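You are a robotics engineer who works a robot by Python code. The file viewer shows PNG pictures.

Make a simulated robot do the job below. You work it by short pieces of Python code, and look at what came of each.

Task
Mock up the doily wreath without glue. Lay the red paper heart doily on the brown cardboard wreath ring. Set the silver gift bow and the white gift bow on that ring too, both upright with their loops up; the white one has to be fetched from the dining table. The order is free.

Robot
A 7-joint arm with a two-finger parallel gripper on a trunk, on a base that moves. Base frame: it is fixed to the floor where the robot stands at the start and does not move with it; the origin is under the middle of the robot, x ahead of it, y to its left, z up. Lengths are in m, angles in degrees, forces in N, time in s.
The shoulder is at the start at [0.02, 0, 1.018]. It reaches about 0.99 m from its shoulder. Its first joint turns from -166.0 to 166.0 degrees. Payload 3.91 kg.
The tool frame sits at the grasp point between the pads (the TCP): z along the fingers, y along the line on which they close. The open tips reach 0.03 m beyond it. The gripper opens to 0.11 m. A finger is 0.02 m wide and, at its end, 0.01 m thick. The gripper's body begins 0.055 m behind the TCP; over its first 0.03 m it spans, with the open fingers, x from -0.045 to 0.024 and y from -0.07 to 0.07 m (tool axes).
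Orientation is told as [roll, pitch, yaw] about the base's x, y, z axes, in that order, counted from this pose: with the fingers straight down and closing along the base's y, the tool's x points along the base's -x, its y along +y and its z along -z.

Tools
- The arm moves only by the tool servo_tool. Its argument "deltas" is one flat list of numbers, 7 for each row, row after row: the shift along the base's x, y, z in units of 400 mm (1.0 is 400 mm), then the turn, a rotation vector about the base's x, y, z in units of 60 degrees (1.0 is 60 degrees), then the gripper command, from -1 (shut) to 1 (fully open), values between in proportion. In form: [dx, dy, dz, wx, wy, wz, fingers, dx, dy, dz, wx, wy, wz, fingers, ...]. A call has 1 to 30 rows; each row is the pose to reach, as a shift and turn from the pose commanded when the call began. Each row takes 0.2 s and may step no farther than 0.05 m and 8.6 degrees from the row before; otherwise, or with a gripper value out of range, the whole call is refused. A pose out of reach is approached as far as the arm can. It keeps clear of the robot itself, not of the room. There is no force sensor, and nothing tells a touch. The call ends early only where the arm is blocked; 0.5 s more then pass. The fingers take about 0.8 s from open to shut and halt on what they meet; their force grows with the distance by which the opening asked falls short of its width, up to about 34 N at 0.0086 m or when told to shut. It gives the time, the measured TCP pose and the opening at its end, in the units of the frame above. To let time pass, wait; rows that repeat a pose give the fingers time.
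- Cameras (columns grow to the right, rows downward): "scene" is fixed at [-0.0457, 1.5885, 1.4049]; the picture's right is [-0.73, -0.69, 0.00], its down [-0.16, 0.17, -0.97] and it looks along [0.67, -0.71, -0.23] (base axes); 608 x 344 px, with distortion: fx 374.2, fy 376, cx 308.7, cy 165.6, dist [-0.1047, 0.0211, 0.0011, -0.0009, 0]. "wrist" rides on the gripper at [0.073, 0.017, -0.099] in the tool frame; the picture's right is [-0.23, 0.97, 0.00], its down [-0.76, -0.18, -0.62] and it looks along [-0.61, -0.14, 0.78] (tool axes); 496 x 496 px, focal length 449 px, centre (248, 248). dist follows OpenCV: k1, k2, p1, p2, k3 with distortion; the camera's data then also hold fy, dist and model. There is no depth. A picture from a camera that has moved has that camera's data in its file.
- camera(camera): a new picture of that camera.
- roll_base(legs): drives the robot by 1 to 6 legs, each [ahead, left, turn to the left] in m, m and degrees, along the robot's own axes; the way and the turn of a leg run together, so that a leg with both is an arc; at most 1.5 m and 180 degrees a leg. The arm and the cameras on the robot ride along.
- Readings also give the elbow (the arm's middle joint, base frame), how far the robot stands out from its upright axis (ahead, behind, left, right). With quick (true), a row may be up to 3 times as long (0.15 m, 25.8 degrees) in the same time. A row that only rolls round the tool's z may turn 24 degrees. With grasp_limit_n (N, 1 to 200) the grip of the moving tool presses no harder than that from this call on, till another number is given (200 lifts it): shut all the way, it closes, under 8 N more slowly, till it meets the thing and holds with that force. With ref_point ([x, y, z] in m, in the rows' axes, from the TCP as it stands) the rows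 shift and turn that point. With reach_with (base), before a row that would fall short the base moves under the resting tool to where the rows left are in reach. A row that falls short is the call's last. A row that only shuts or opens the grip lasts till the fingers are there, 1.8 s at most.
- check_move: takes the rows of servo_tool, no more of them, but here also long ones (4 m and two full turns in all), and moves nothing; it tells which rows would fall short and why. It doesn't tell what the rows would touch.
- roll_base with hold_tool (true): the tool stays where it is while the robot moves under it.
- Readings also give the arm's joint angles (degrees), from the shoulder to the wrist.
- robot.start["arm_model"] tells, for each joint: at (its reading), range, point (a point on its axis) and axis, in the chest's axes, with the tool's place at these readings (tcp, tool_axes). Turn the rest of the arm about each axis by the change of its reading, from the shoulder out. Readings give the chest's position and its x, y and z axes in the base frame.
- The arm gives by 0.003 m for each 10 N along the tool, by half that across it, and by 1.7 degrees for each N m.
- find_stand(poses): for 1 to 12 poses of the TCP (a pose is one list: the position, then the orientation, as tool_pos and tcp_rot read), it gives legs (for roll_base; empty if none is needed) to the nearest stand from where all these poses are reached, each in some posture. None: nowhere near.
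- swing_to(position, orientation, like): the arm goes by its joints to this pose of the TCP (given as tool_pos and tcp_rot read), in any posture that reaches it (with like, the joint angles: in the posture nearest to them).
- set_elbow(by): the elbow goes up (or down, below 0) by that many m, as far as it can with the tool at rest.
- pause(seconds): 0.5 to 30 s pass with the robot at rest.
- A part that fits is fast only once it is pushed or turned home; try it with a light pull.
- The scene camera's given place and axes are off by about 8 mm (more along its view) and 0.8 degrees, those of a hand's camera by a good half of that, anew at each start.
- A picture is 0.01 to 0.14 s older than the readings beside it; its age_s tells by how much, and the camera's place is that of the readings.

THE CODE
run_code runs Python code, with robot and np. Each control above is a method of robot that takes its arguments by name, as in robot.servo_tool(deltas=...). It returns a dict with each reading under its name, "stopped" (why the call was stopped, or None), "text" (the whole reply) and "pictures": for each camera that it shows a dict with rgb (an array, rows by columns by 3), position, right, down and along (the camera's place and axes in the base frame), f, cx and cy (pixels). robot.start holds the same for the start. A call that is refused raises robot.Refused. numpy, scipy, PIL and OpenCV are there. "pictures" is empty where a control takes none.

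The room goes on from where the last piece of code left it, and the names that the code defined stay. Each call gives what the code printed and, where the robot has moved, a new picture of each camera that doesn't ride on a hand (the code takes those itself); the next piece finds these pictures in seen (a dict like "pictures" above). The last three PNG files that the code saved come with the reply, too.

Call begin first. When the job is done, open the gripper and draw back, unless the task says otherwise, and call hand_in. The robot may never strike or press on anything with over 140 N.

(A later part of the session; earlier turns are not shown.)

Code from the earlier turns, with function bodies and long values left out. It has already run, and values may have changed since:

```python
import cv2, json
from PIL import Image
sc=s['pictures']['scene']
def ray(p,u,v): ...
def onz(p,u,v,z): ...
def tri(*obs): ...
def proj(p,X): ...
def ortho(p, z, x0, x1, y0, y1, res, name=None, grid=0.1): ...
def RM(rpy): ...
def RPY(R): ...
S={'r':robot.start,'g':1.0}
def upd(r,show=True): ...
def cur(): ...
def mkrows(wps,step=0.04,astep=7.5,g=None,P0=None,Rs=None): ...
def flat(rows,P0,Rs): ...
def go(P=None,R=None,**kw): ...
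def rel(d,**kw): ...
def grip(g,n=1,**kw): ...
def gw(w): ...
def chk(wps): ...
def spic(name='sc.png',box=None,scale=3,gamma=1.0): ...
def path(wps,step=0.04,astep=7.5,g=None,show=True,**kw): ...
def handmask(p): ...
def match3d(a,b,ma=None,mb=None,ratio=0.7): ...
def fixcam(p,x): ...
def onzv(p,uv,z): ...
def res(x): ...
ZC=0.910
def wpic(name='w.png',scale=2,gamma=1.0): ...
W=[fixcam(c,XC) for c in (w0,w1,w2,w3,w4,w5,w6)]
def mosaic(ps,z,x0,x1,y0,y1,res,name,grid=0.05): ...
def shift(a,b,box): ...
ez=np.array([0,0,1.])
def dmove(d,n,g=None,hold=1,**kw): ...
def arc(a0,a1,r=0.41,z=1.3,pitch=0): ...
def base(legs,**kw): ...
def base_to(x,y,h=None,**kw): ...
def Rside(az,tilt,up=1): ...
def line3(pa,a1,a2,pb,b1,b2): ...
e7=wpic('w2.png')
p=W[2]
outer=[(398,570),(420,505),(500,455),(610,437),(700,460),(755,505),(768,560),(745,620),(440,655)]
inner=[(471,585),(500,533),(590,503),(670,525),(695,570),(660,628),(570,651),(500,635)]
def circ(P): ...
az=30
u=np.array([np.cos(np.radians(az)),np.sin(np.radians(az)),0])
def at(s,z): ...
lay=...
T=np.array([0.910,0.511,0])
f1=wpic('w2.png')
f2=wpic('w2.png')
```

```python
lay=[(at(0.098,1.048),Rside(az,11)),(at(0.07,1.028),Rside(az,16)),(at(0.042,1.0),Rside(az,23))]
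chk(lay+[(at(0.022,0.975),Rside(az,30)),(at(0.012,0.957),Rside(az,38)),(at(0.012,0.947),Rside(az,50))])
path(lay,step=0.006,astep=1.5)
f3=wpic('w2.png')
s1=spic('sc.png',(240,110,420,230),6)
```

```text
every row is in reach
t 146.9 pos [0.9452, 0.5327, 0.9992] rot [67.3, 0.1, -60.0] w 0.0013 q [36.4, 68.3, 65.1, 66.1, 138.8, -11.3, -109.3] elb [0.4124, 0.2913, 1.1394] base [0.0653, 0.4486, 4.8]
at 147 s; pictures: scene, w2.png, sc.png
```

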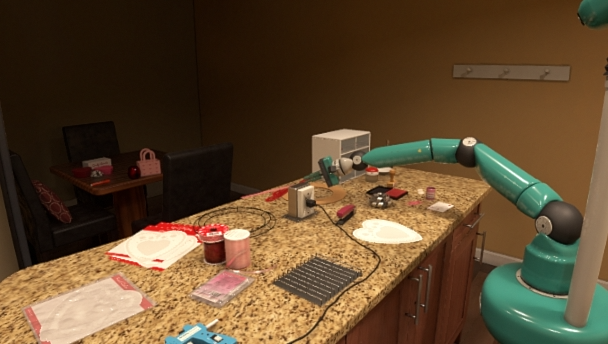

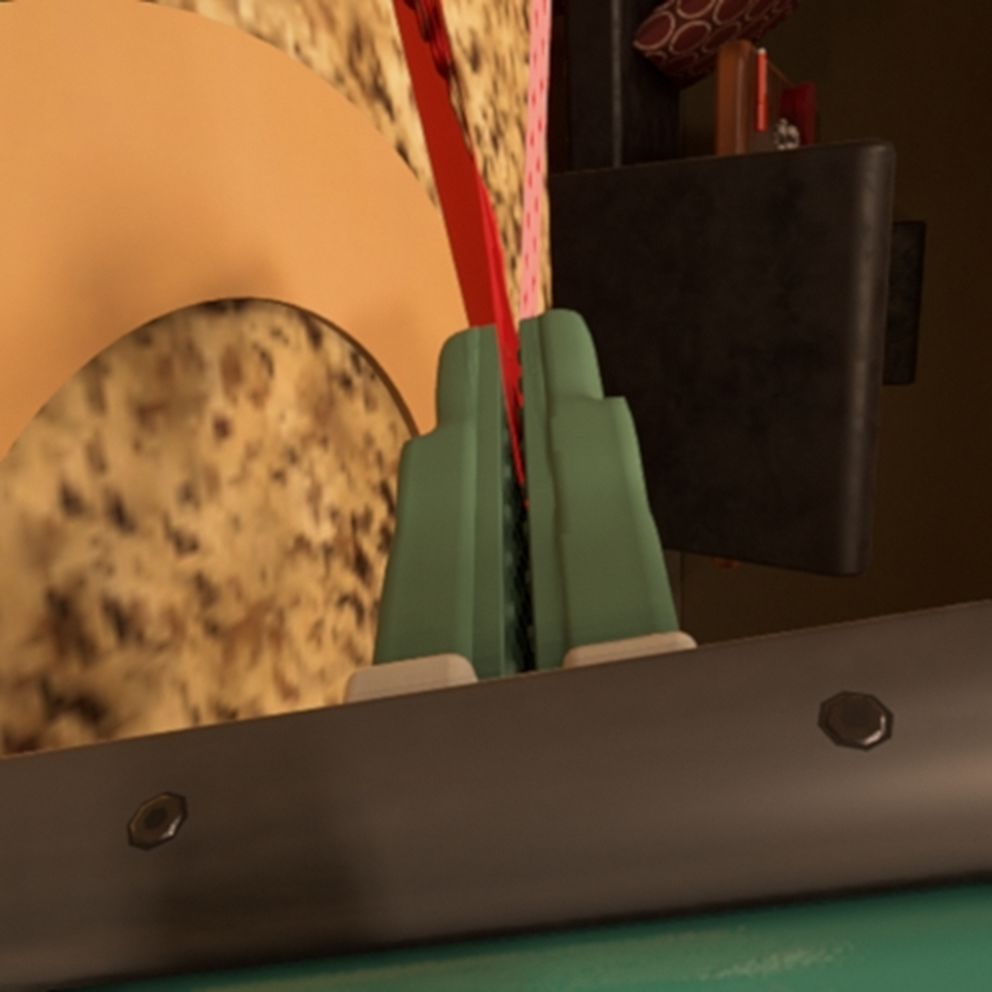

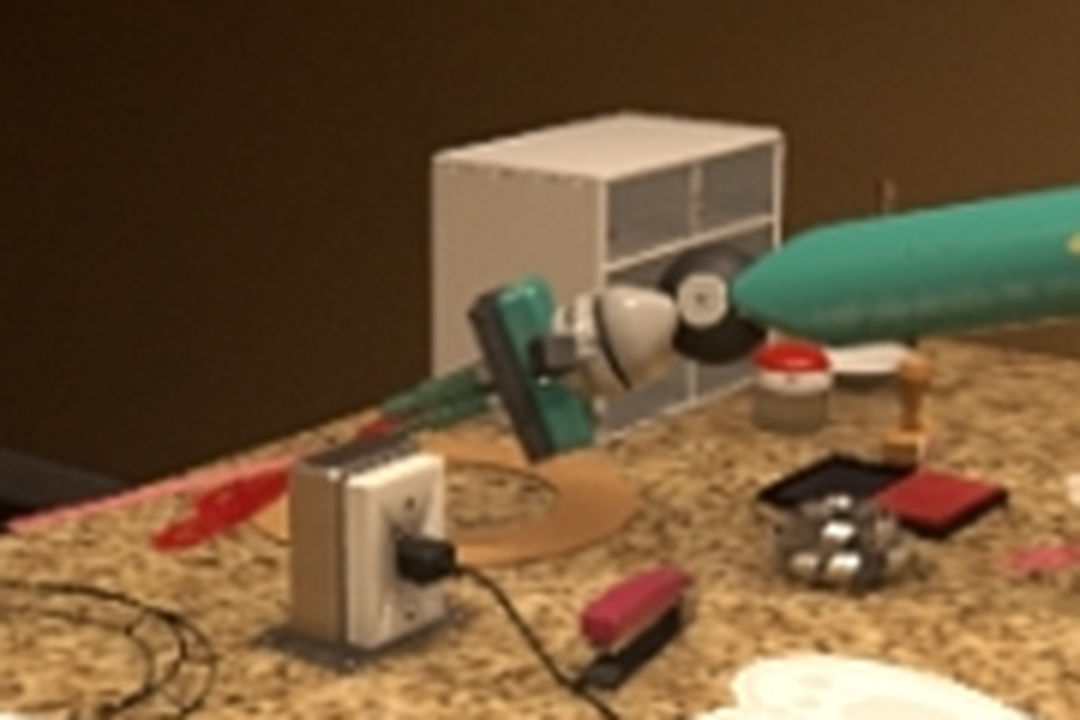

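```python
for nm,p,pts in [('f1',f1,[(2,135),(20,270),(135,735),(165,733),(200,720),(150,485)]),('f2',f2,[(168,478),(226,720),(255,718),(280,712),(245,535)]),('f3',f3,[(532,0),(551,0),(521,315),(538,312),(551,300),(551,170)])]:
    print(nm,[onz(p,a/2,b/2,ZC)[:2] for a,b in pts])
A=Image.fromarray(sc['rgb']).crop((225,175,325,215)).resize((1200,480),Image.LANCZOS)
B=Image.fromarray(s1['rgb']).crop((225,175,325,215)).resize((1200,480),Image.LANCZOS)
Image.fromarray(np.vstack([np.array(A),np.array(B)])).save('cmp.png')
```

```text
f1 [array([1.1346, 0.6716]), array([1.1313, 0.6292]), array([1.1441, 0.4649]), array([1.1603, 0.4585]), array([1.1825, 0.4541]), array([1.1771, 0.5515])]
f2 [array([1.137 , 0.5532]), array([1.1455, 0.4642]), array([1.1636, 0.457 ]), array([1.1816, 0.4517]), array([1.1776, 0.5247])]
f3 [array([1.1581, 0.6712]), array([1.1765, 0.6766]), array([1.1458, 0.558 ]), array([1.1621, 0.5593]), array([1.1756, 0.5642]), array([1.176 , 0.6145])]
at 147 s; pictures: cmp.png
```

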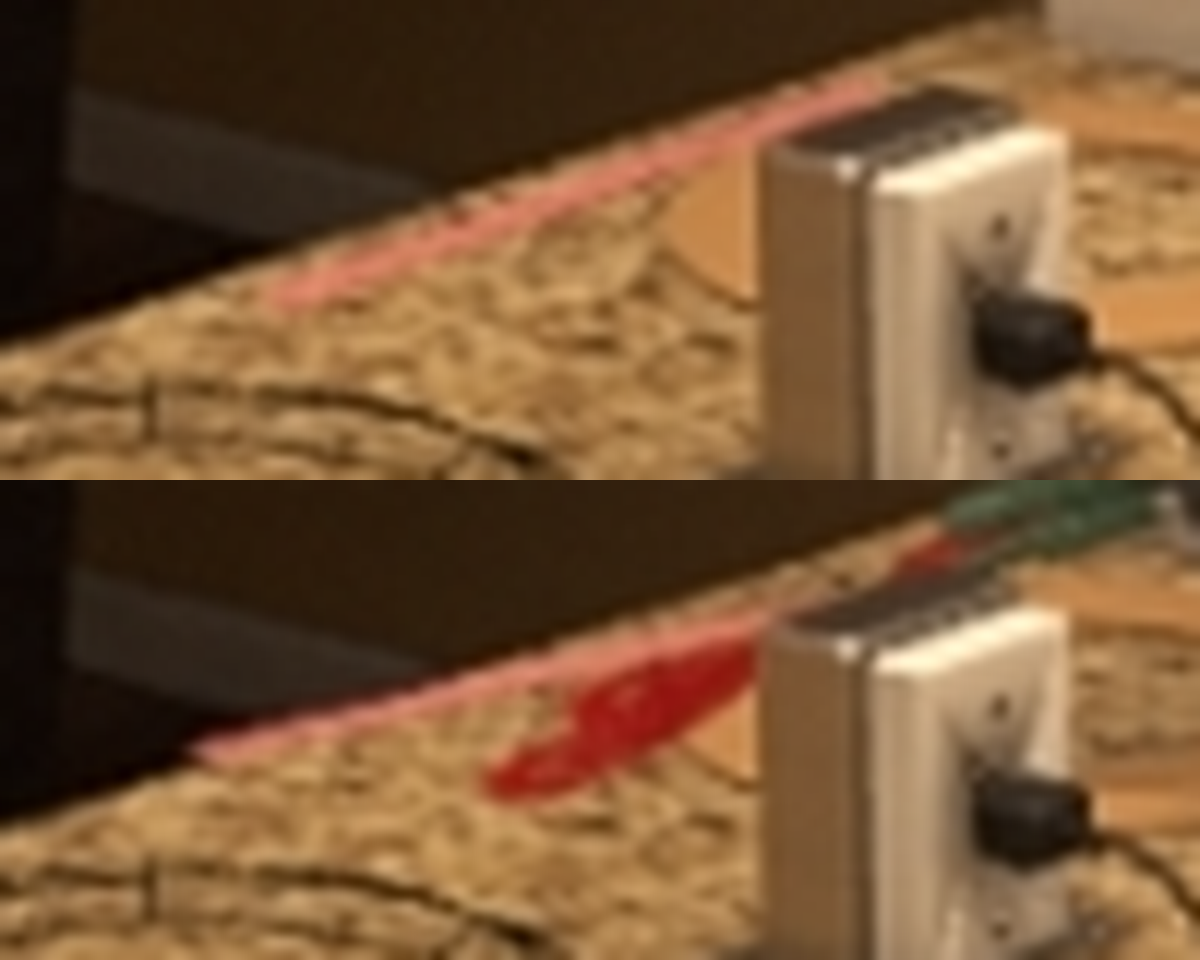

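```python
lay=[(at(0.016,0.975),Rside(az,30)),(at(0.003,0.957),Rside(az,38))]
path(lay,step=0.006,astep=1.5)
f4=wpic('w2.png')
s1=spic('sc.png',(240,110,420,230),6)
```

```text
t 149.8 pos [0.9132, 0.5123, 0.9578] rot [52.1, 0.2, -60.2] w 0.0013 q [36.1, 63.6, 58.9, 68.7, 138.3, -22.9, -103.5] elb [0.4045, 0.2983, 1.1704] base [0.0653, 0.4486, 4.8]
at 150 s; pictures: scene, w2.png, sc.png
```

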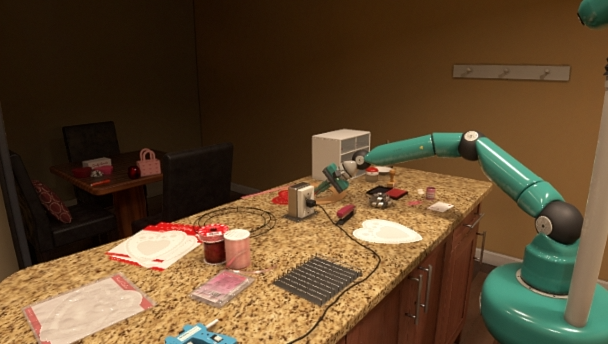

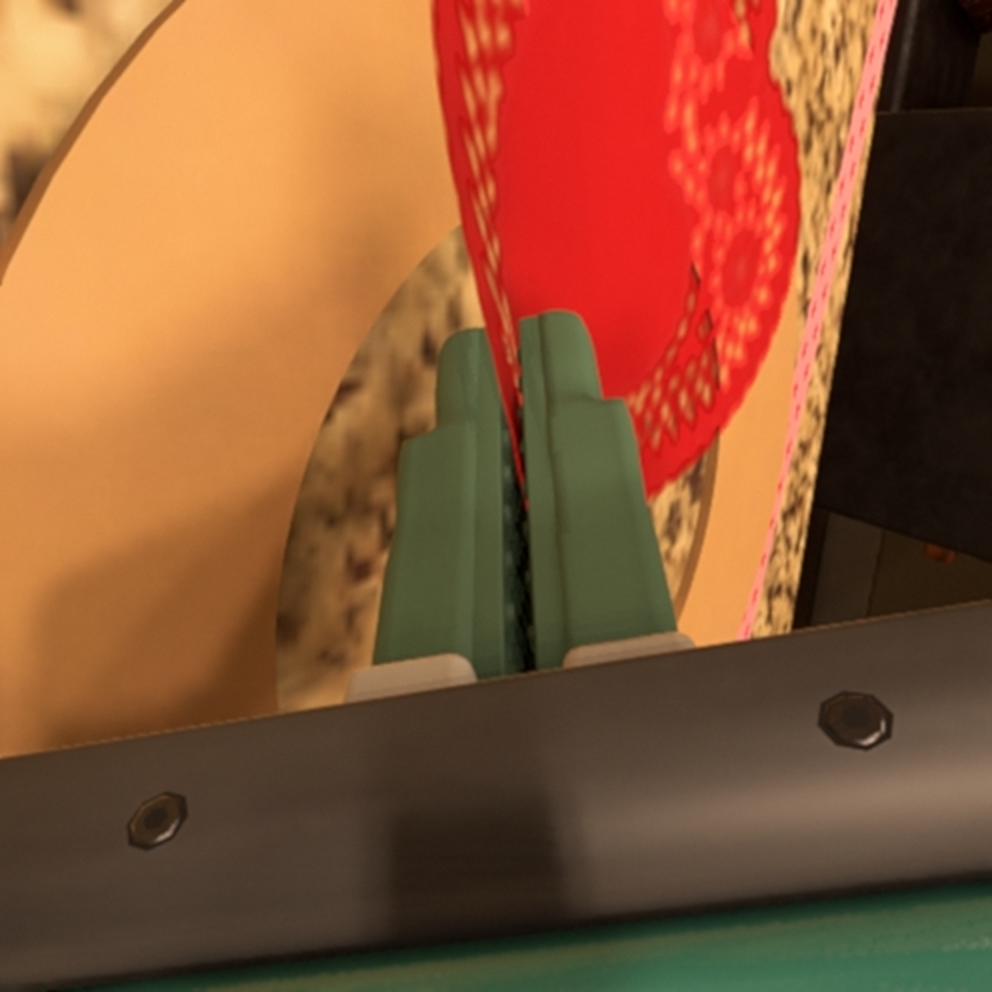

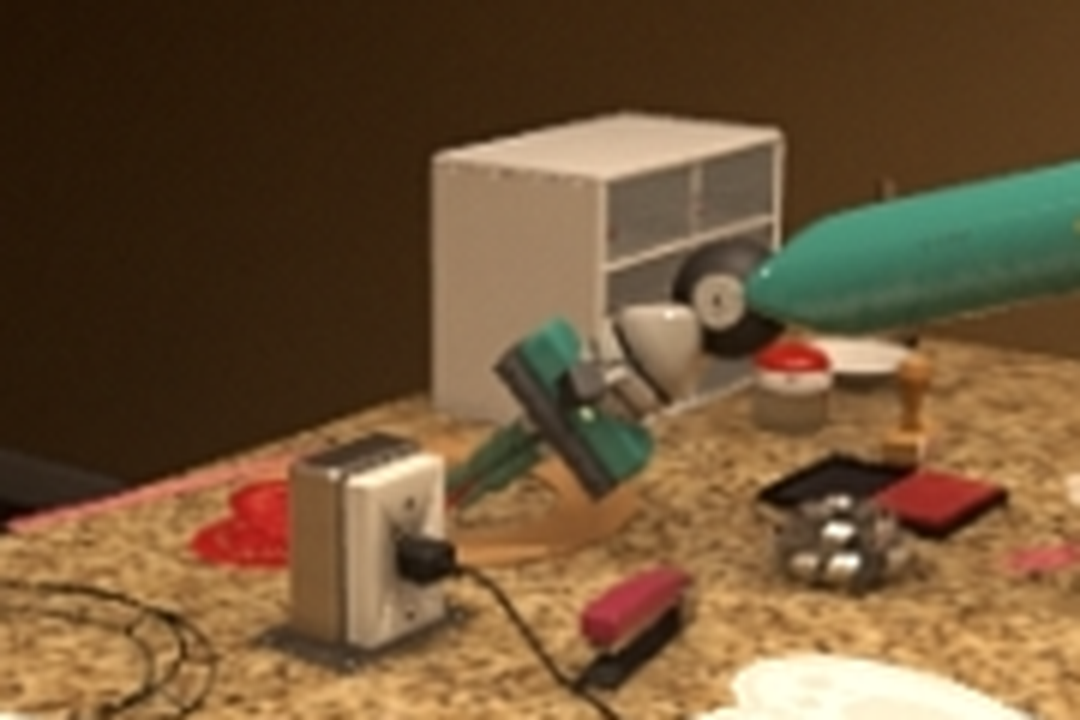

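```python
_=mosaic([f4],0.914,0.85,1.2,0.35,0.72,0.0005,'m.png')
rows=[]
for w_ in [0.005,0.01,0.015,0.02,0.022,0.022]: rows+=[0,0,0,0,0,0,gw(w_)]
S['g']=gw(0.022)
upd(robot.servo_tool(deltas=rows))
f5=wpic('w1.png')
dmove(-0.02*u,3)
f6=wpic('w2.png')
```

```text
t 152.0 pos [0.9131, 0.5126, 0.9579] rot [51.5, 0.0, -60.2] w 0.0218 q [35.9, 63.5, 58.8, 68.4, 138.2, -23.5, -103.4] elb [0.4048, 0.2986, 1.169] base [0.0653, 0.4486, 4.8]  
t 153.3 pos [0.8971, 0.5025, 0.9565] rot [51.5, 0.0, -60.2] w 0.0218 q [39.0, 61.6, 59.1, 73.4, 137.9, -21.6, -102.4] elb [0.3907, 0.2859, 1.179] base [0.0653, 0.4486, 4.8]
at 153 s; pictures: scene, m.png, w1.png, w2.png
```

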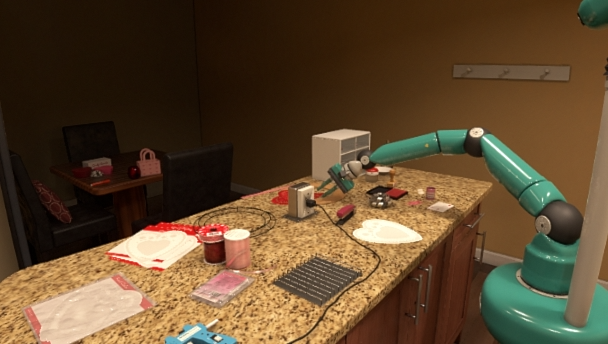

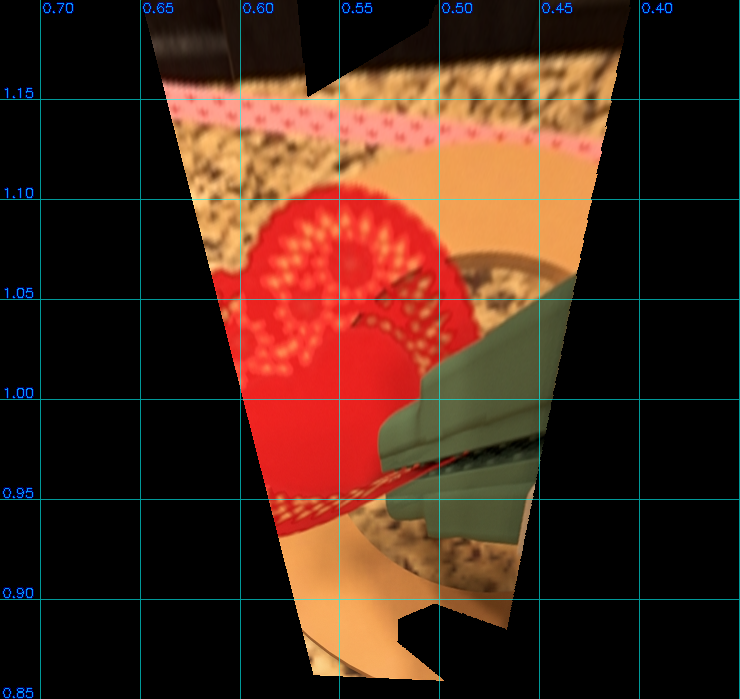

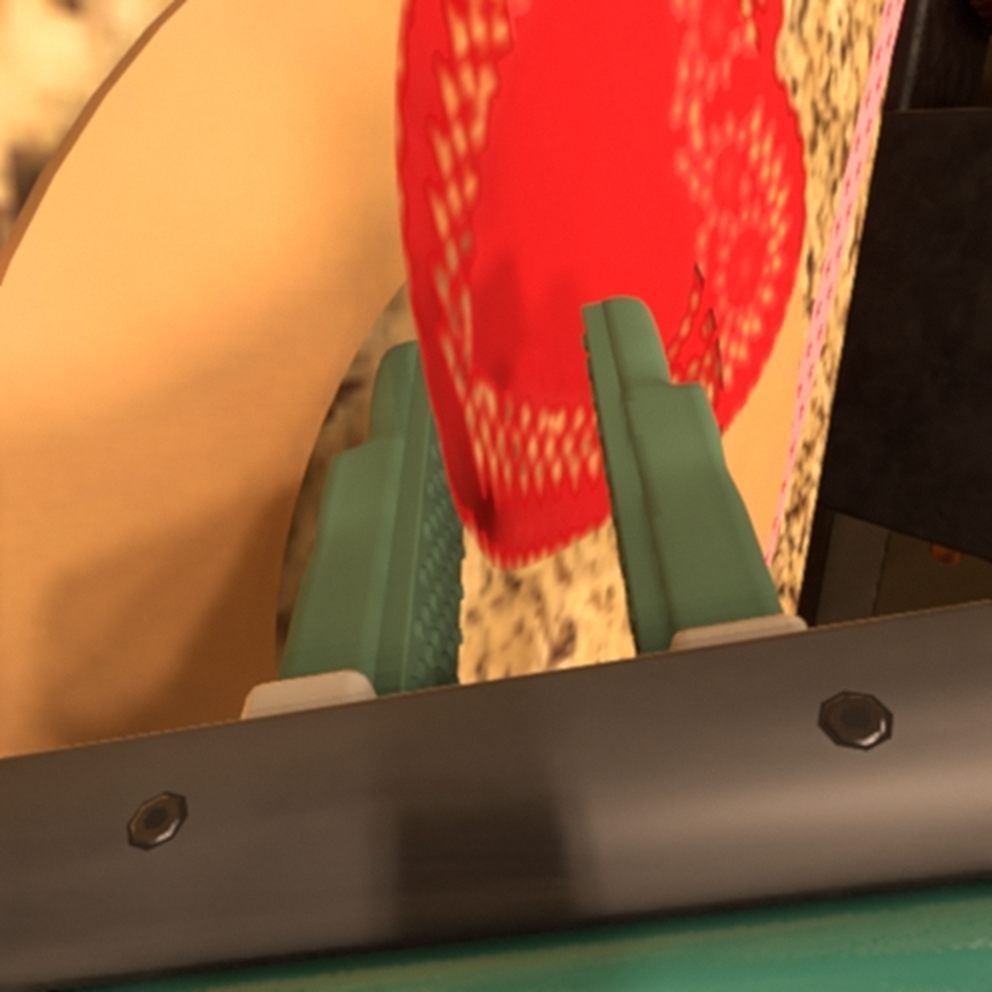

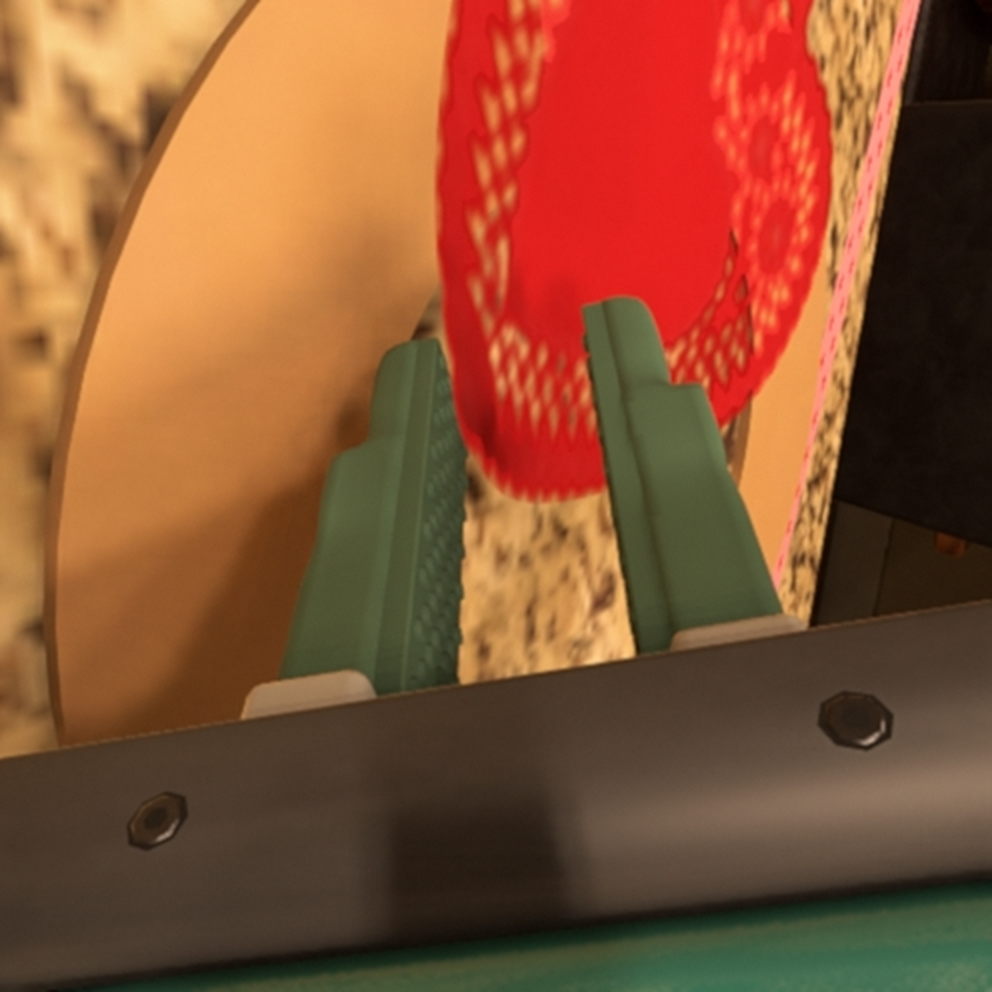

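```python
dmove(-0.035*u,5)
f7=wpic('w1.png')
dmove(-0.03*u+0.10*ez,5)
go([0.75,0.46,1.2],Rside(20,45),g=1)
r=robot.swing_to(position=[0.78,0.47,1.2],orientation=[0,-12,13],like=[0,45,0,40,0,80,0]);upd(r)
g1=wpic('w2.png')
_=mosaic([g1],0.914,0.75,1.25,0.2,0.8,0.0006,'m.png')
```

```text
t 154.6 pos [0.8661, 0.4849, 0.958] rot [51.5, 0.0, -60.2] w 0.0218 q [44.0, 58.3, 59.6, 81.2, 138.5, -18.6, -101.9] elb [0.3674, 0.2651, 1.1984] base [0.0653, 0.4487, 4.8]  
t 156.2 pos [0.8404, 0.4693, 1.0578] rot [51.5, 0.0, -60.2] w 0.0218 q [51.2, 52.2, 69.1, 82.6, 140.3, -27.4, -101.6] elb [0.328, 0.2502, 1.2404] base [0.0653, 0.4486, 4.8]  
t 157.6 pos [0.749, 0.4596, 1.1988] rot [45.3, 0.0, -69.8] w 0.1098 q [65.0, 35.3, 83.1, 87.5, 142.5, -42.8, -86.5] elb [0.2347, 0.2755, 1.3254] base [0.0654, 0.4486, 4.8]  
t 161.9 pos [0.7802, 0.4702, 1.2] rot [0.0, -12.3, 13.2] w 0.1098 q [6.9, 37.3, 7.0, 43.4, -2.0, 87.4, -10.6] elb [0.3456, 0.4452, 1.2964] base [0.0653, 0.4486, 4.8]
at 162 s; pictures: scene, w1.png, w2.png, m.png
```

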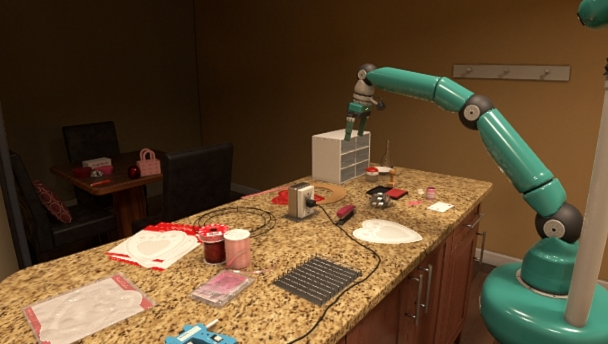

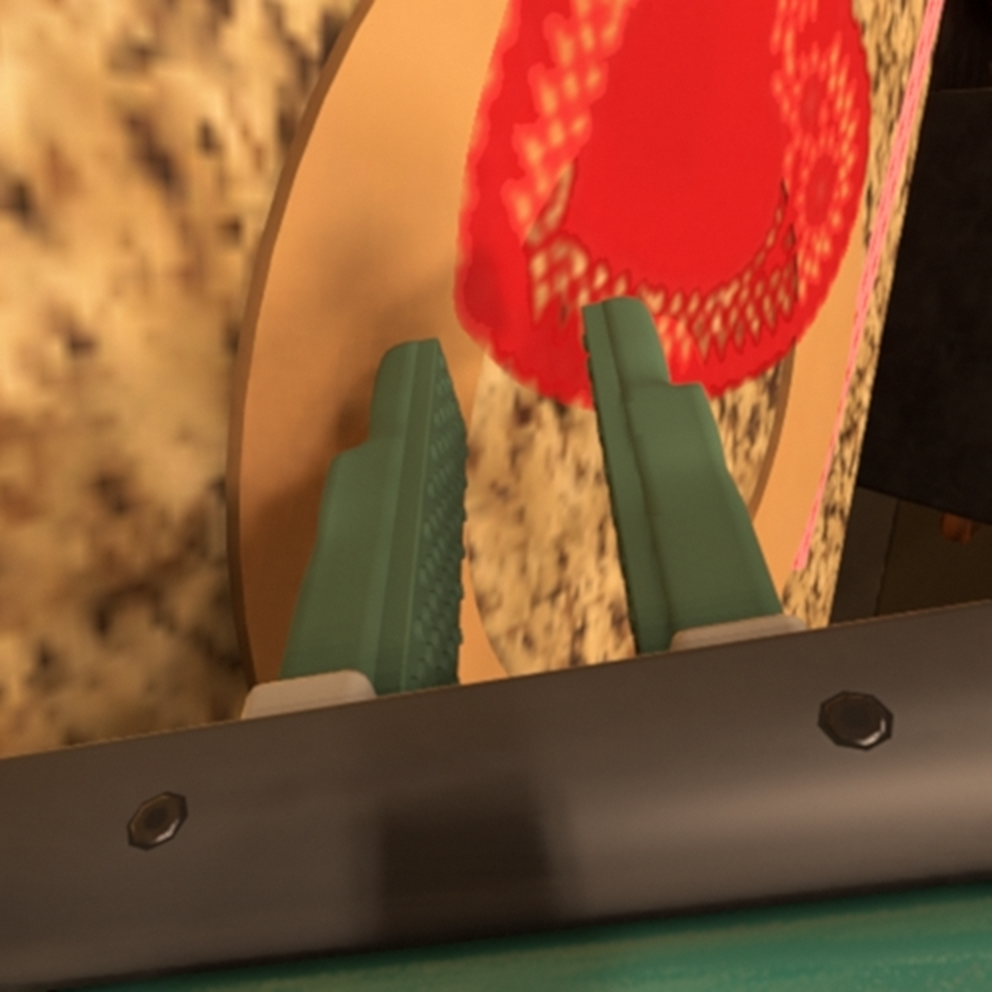

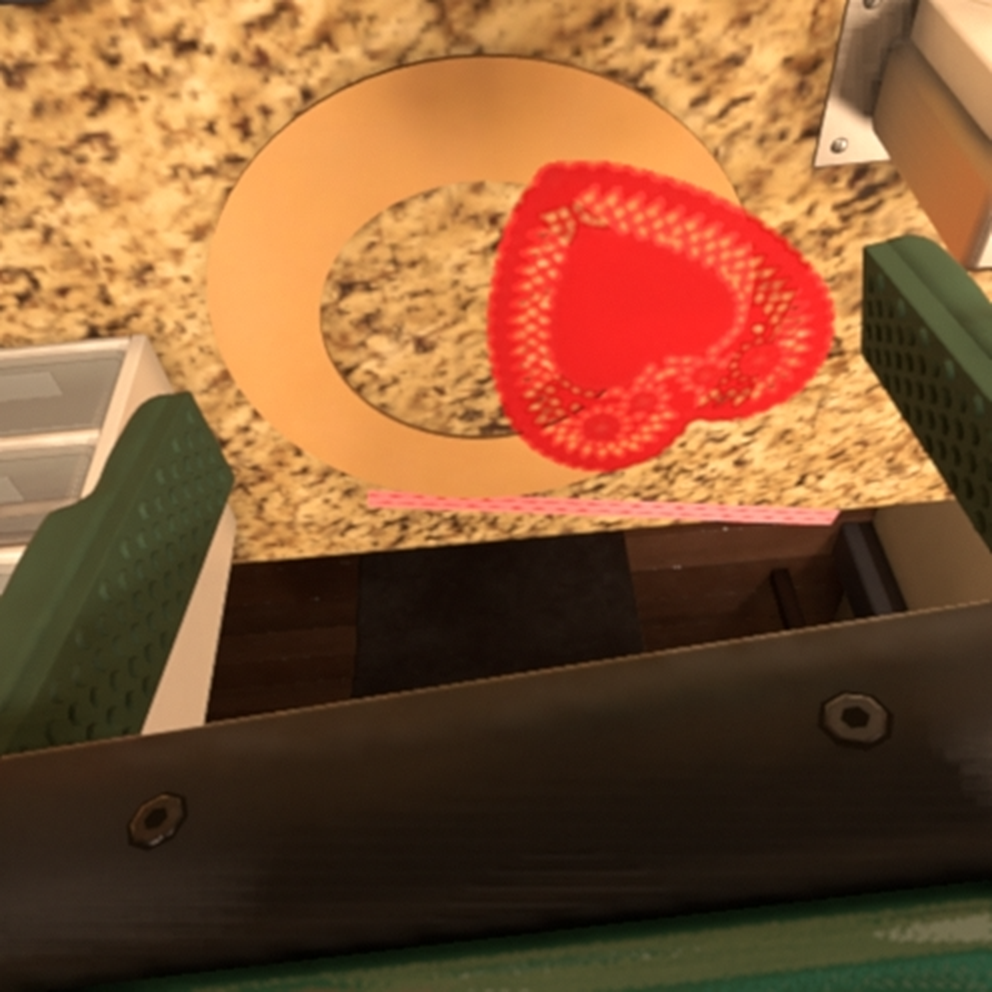

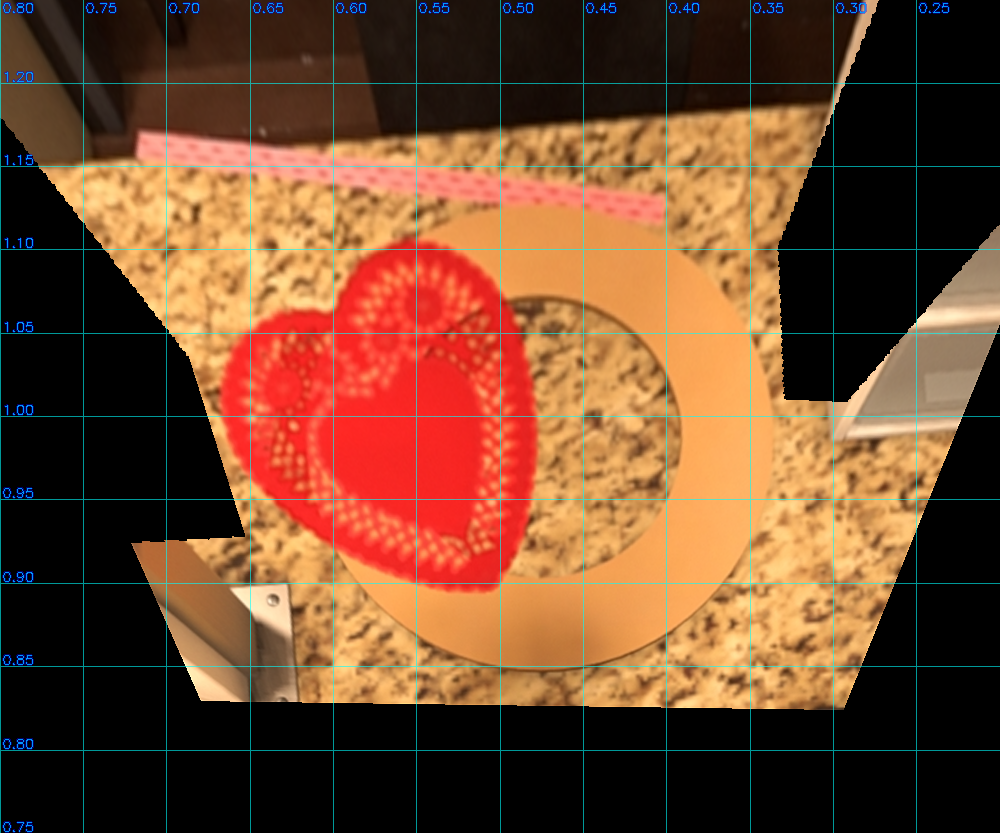

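```python
go([0.62,0.41,1.12],[0,0,13])
b1=wpic(None)
go([0.66,0.405,1.03],[0,0,13])
b2=wpic('w1.png')
go([0.62,0.405,0.99],[0,-25,13])
b3=wpic('w2.png')
go([0.69,0.41,1.08],[0,18,13])
b4=wpic('w3.png')
```

```text
t 163.4 pos [0.6208, 0.4089, 1.1186] rot [-0.2, 0.1, 12.9] w 0.1098 q [13.3, 14.9, 5.1, 87.9, -1.6, 77.4, -16.3] elb [0.2213, 0.4331, 1.3731] base [0.0654, 0.4487, 4.8]  
t 164.4 pos [0.6575, 0.4066, 1.0314] rot [0.0, 0.2, 12.8] w 0.1098 q [12.8, 23.5, 4.8, 88.8, -2.0, 68.0, -15.8] elb [0.2724, 0.4276, 1.3518] base [0.0652, 0.4487, 4.8]  
t 165.7 pos [0.6224, 0.4044, 0.9904] rot [0.2, -24.8, 13.2] w 0.1098 q [21.3, 11.0, 8.8, 115.7, 14.4, 31.1, -32.5] elb [0.1975, 0.4262, 1.382] base [0.0653, 0.4486, 4.8]  
t 167.5 pos [0.6884, 0.4103, 1.0811] rot [-0.1, 17.8, 12.9] w 0.1098 q [9.1, 37.0, 3.7, 61.7, -6.6, 98.5, -14.1] elb [0.3457, 0.4324, 1.2987] base [0.0653, 0.4486, 4.8]
at 168 s; pictures: scene, w1.png, w2.png, w3.png
```

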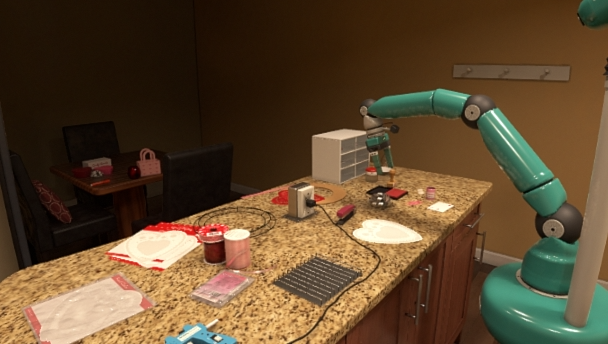

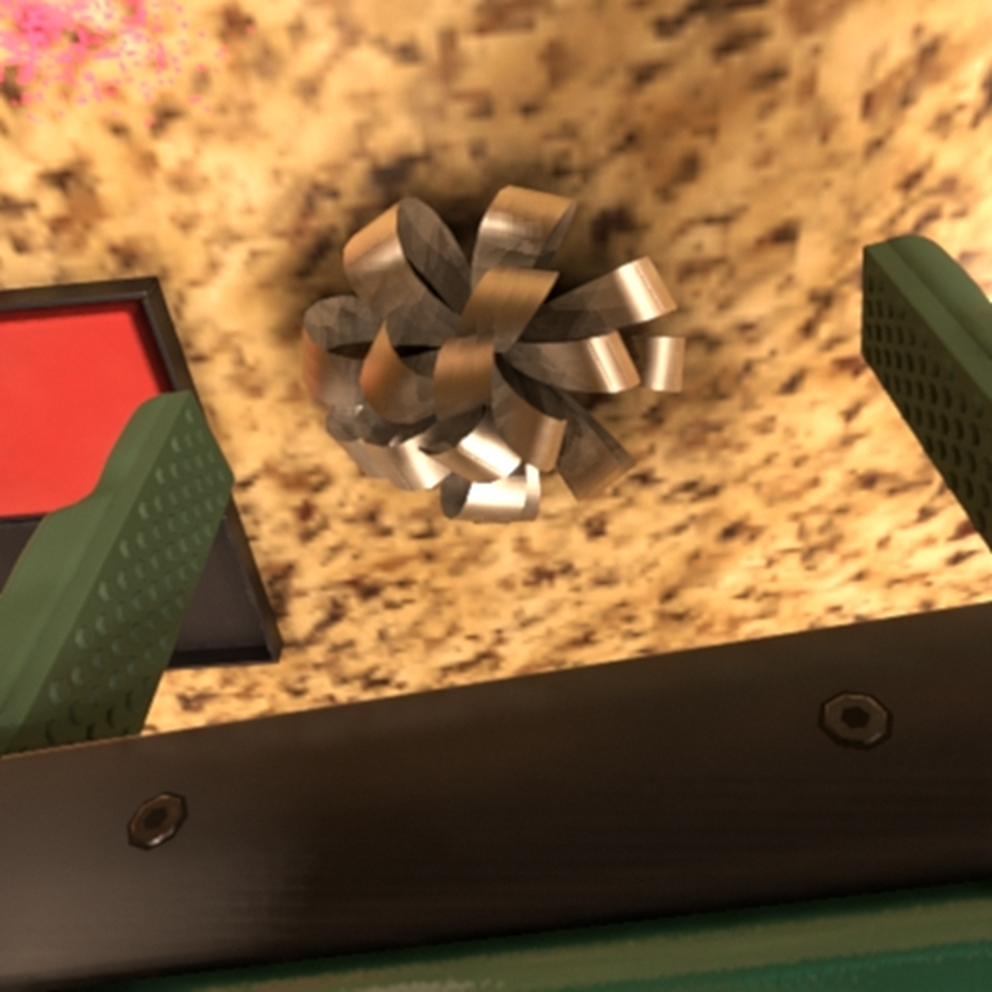

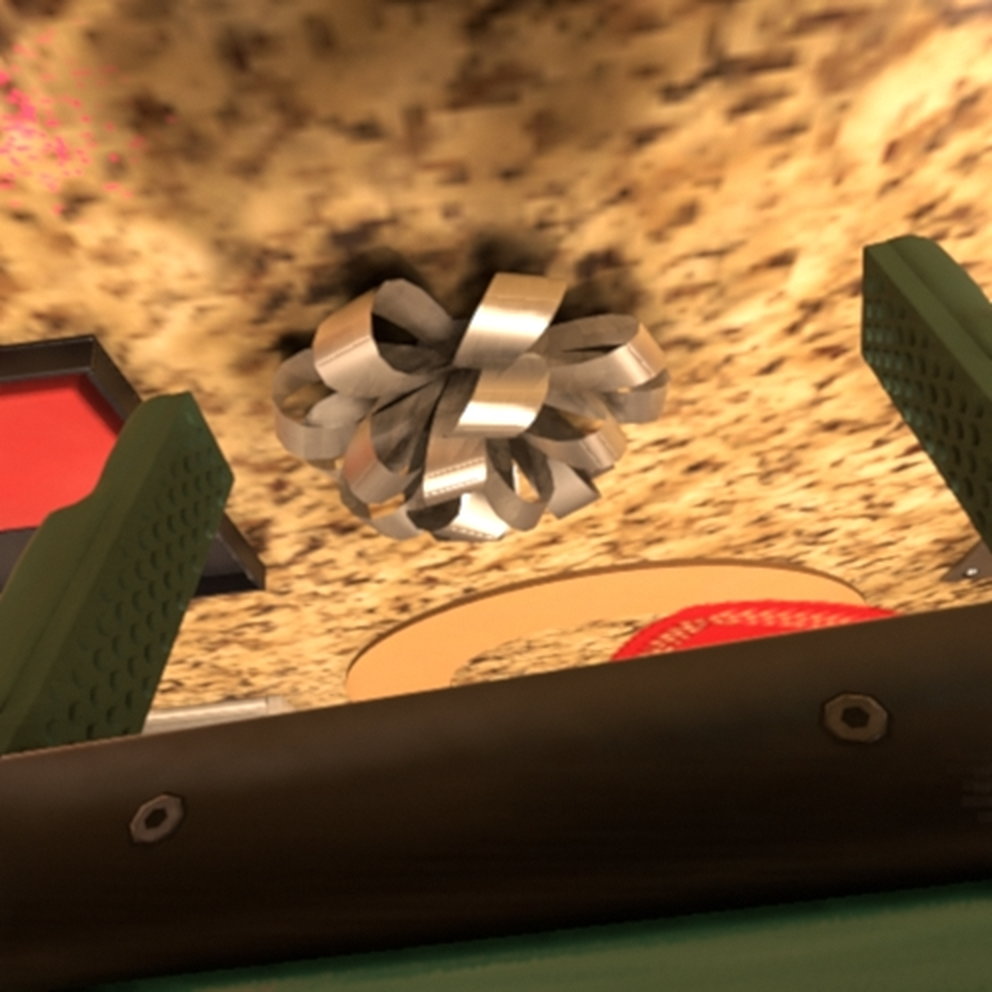

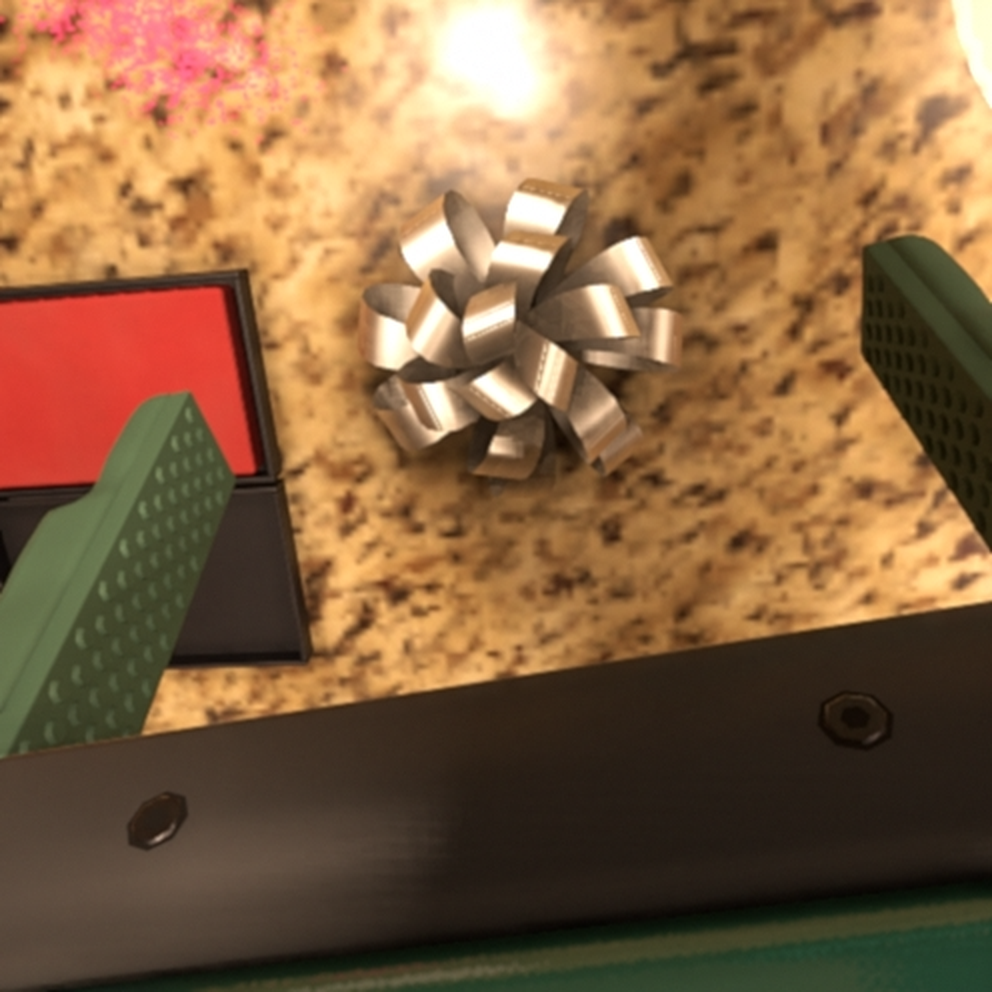

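```python
def t3(*o): 
    X,e=tri(*[(p,a/2,b/2) for p,a,b in o]); print(X,e); return X
t3((b2,683,338),(b4,682,312))
t3((b2,303,335),(b4,361,305),(b3,272,395))
t3((b2,508,186),(b4,522,180),(b3,497,273))
t3((b2,557,271),(b4,571,238),(b3,536,428))
t3((b2,578,498),(b4,602,473))
t3((b2,500,480),(b4,502,421),(b3,500,538))
t3((b2,410,197),(b4,450,191),(b3,385,280))
_=mosaic([b4],0.928,0.62,0.78,0.32,0.48,0.0002,'m.png',0.02)
_=mosaic([b2],0.928,0.62,0.78,0.32,0.48,0.0002,'m2.png',0.02)
```

```text
[0.6889 0.4486 0.9342] [0.0015, 0.0015]
[0.6894 0.3528 0.9273] [0.0018, 0.0012, 0.0006]
[0.6527 0.4042 0.9269] [0.0006, 0.0015, 0.002]
[0.6647 0.4139 0.9555] [0.0028, 0.0033, 0.003]
[0.7392 0.4262 0.934 ] [0.0029, 0.0029]
[0.7153 0.4017 0.9576] [0.0007, 0.0028, 0.0034]
[0.6561 0.3817 0.9236] [0.0011, 0.0004, 0.0014]
at 168 s; pictures: m.png, m2.png
```

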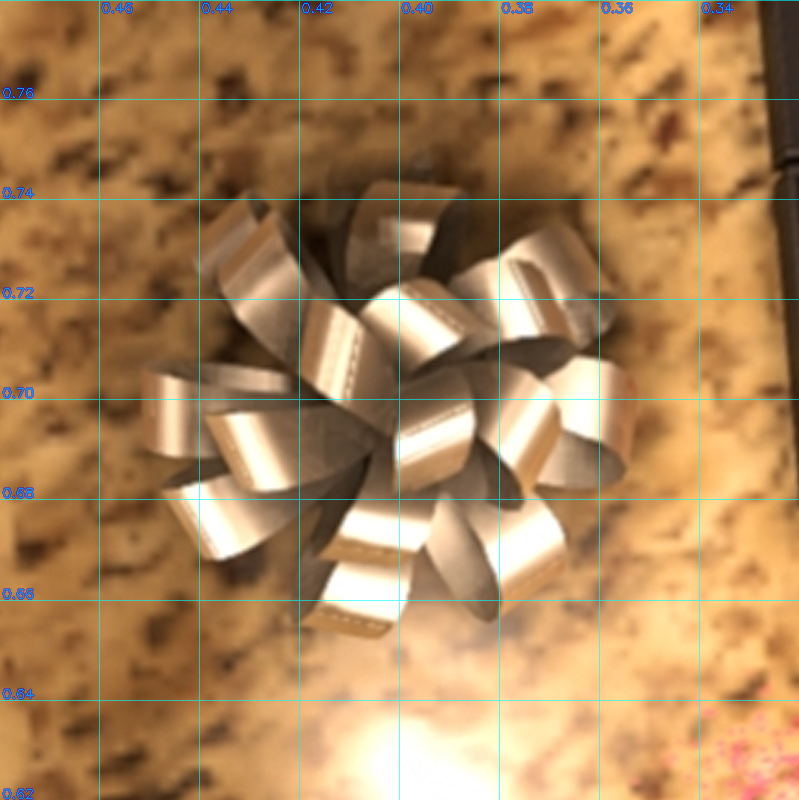

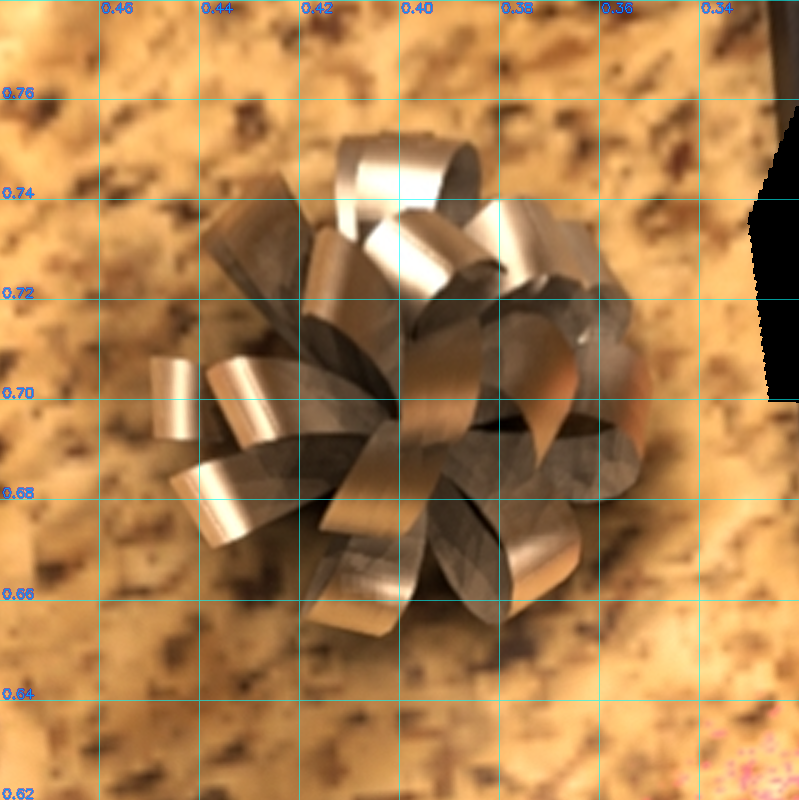

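```python
go([0.62,0.45,1.10],[0,-10,5])
base_to(0.092,0.38)
def Rt(az,tilt): return RM([0,-tilt,az])
B=np.array([0.697,0.401,0.93])
Rg=Rt(0,25);zt=Rg[:,2]
G=B-zt*0.0182
print(G)
go(G-zt*0.03+ez*0.06,Rg)
b5=wpic('w1.png')
def rering(p,z=0.914):
    return mosaic([p],z,0.78,1.2,0.25,0.72,0.0005,'m.png')
def regis(p,ref,z=ZC):
    o=match3d(p,ref)
    D=[]
    for r_ in o:
        D.append(onz(p,r_[4]+.5,r_[5]+.5,z)-onz(ref,r_[6]+.5,r_[7]+.5,z))
    D=np.array(D);print(len(D),np.median(D,0),np.percentile(np.abs(D-np.median(D,0)),50,axis=0))
regis(b5,b2)
S1=np.array([0.951,0.3665,0.934]);Rp=Rt(-12,25)
chk([(G,Rg),(G+ez*0.07,Rg),(S1-Rp[:,2]*0.0182+ez*0.04,Rp),(S1-Rp[:,2]*0.0182,Rp)]);
```

```text
t 168.8 pos [0.6218, 0.4511, 1.0989] rot [-0.2, -10.0, 5.2] w 0.1098 q [9.3, 9.8, 4.8, 98.0, -0.1, 62.3, -5.3] elb [0.1921, 0.4442, 1.384] base [0.0654, 0.4486, 4.8]  
t 170.9 pos [0.6463, 0.3815, 1.0992] rot [-0.1, -9.9, 5.3] w 0.1098 q [9.4, 10.0, 4.7, 97.8, 0.0, 62.4, -5.4] elb [0.2216, 0.3794, 1.3809] base [0.0916, 0.3835, 4.6]  
[0.585, 0.332, 0.373, 0.372]
[0.6893 0.401  0.9465]
t 172.0 pos [0.6795, 0.4003, 1.034] rot [-0.3, -24.9, 0.0] w 0.1098 q [6.3, 10.9, 4.2, 108.7, -3.5, 35.6, 4.7] elb [0.2265, 0.3831, 1.3826] base [0.0915, 0.3837, 4.6]  
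213 [-0.0011  0.0019  0.    ] [0.0002 0.0002 0.    ]
every row is in reach
at 172 s; pictures: scene, w1.png
```

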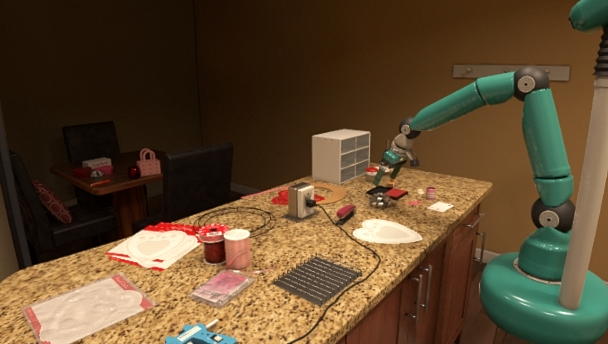

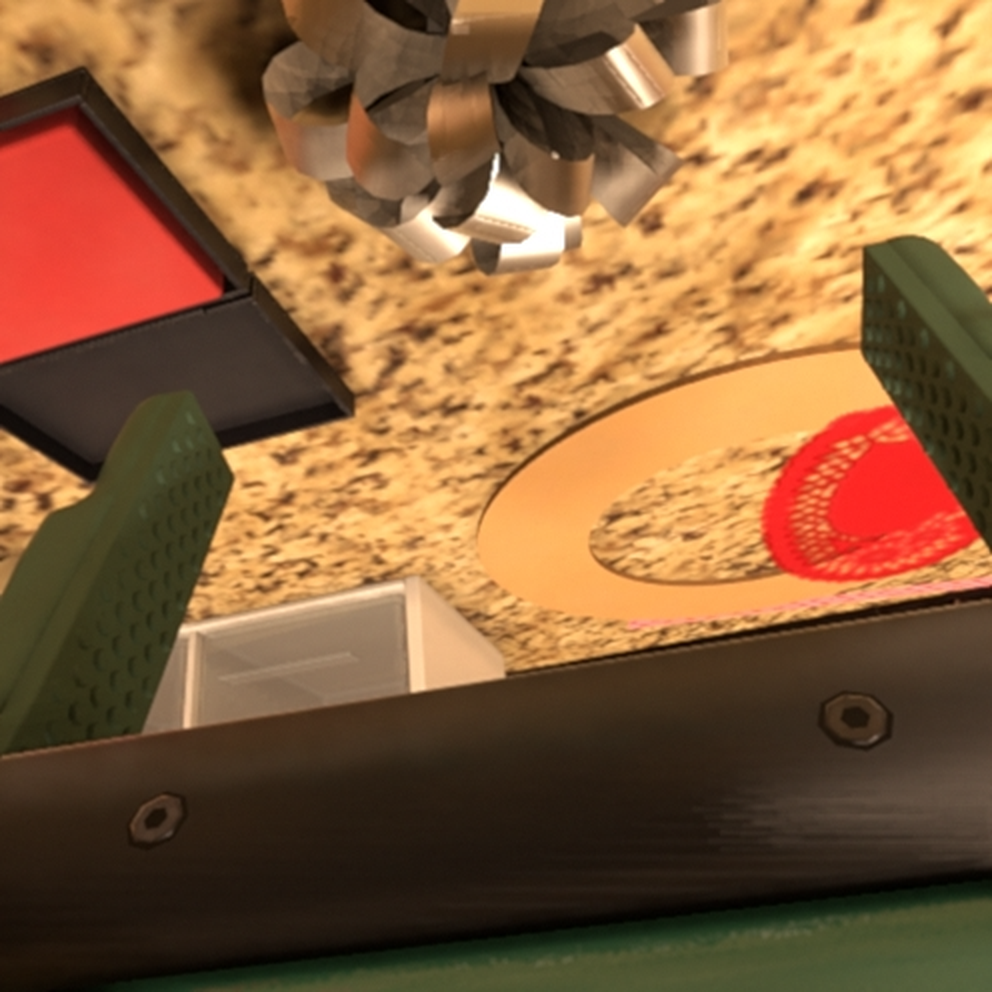

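```python
G=G+np.array([-0.001,0.0025,0])
go(G+ez*0.035,Rg,step=0.02)
b6=wpic('w1.png')
go(G,Rg,step=0.008)
b7=wpic('w2.png')
s1=spic('sc.png',(330,140,450,230),8)
```

```text
t 173.0 pos [0.6856, 0.4049, 0.9804] rot [0.3, -25.3, -0.3] w 0.1098 q [5.6, 15.6, 3.8, 111.0, -4.3, 28.3, 6.0] elb [0.2557, 0.3842, 1.3722] base [0.0914, 0.3838, 4.6]  
t 174.4 pos [0.6895, 0.403, 0.9454] rot [-0.3, -25.0, 0.5] w 0.1098 q [5.3, 18.8, 3.4, 112.1, -5.1, 24.4, 6.0] elb [0.2768, 0.3831, 1.3639] base [0.0914, 0.3838, 4.6]
at 174 s; pictures: scene, w1.png, w2.png, sc.png
```

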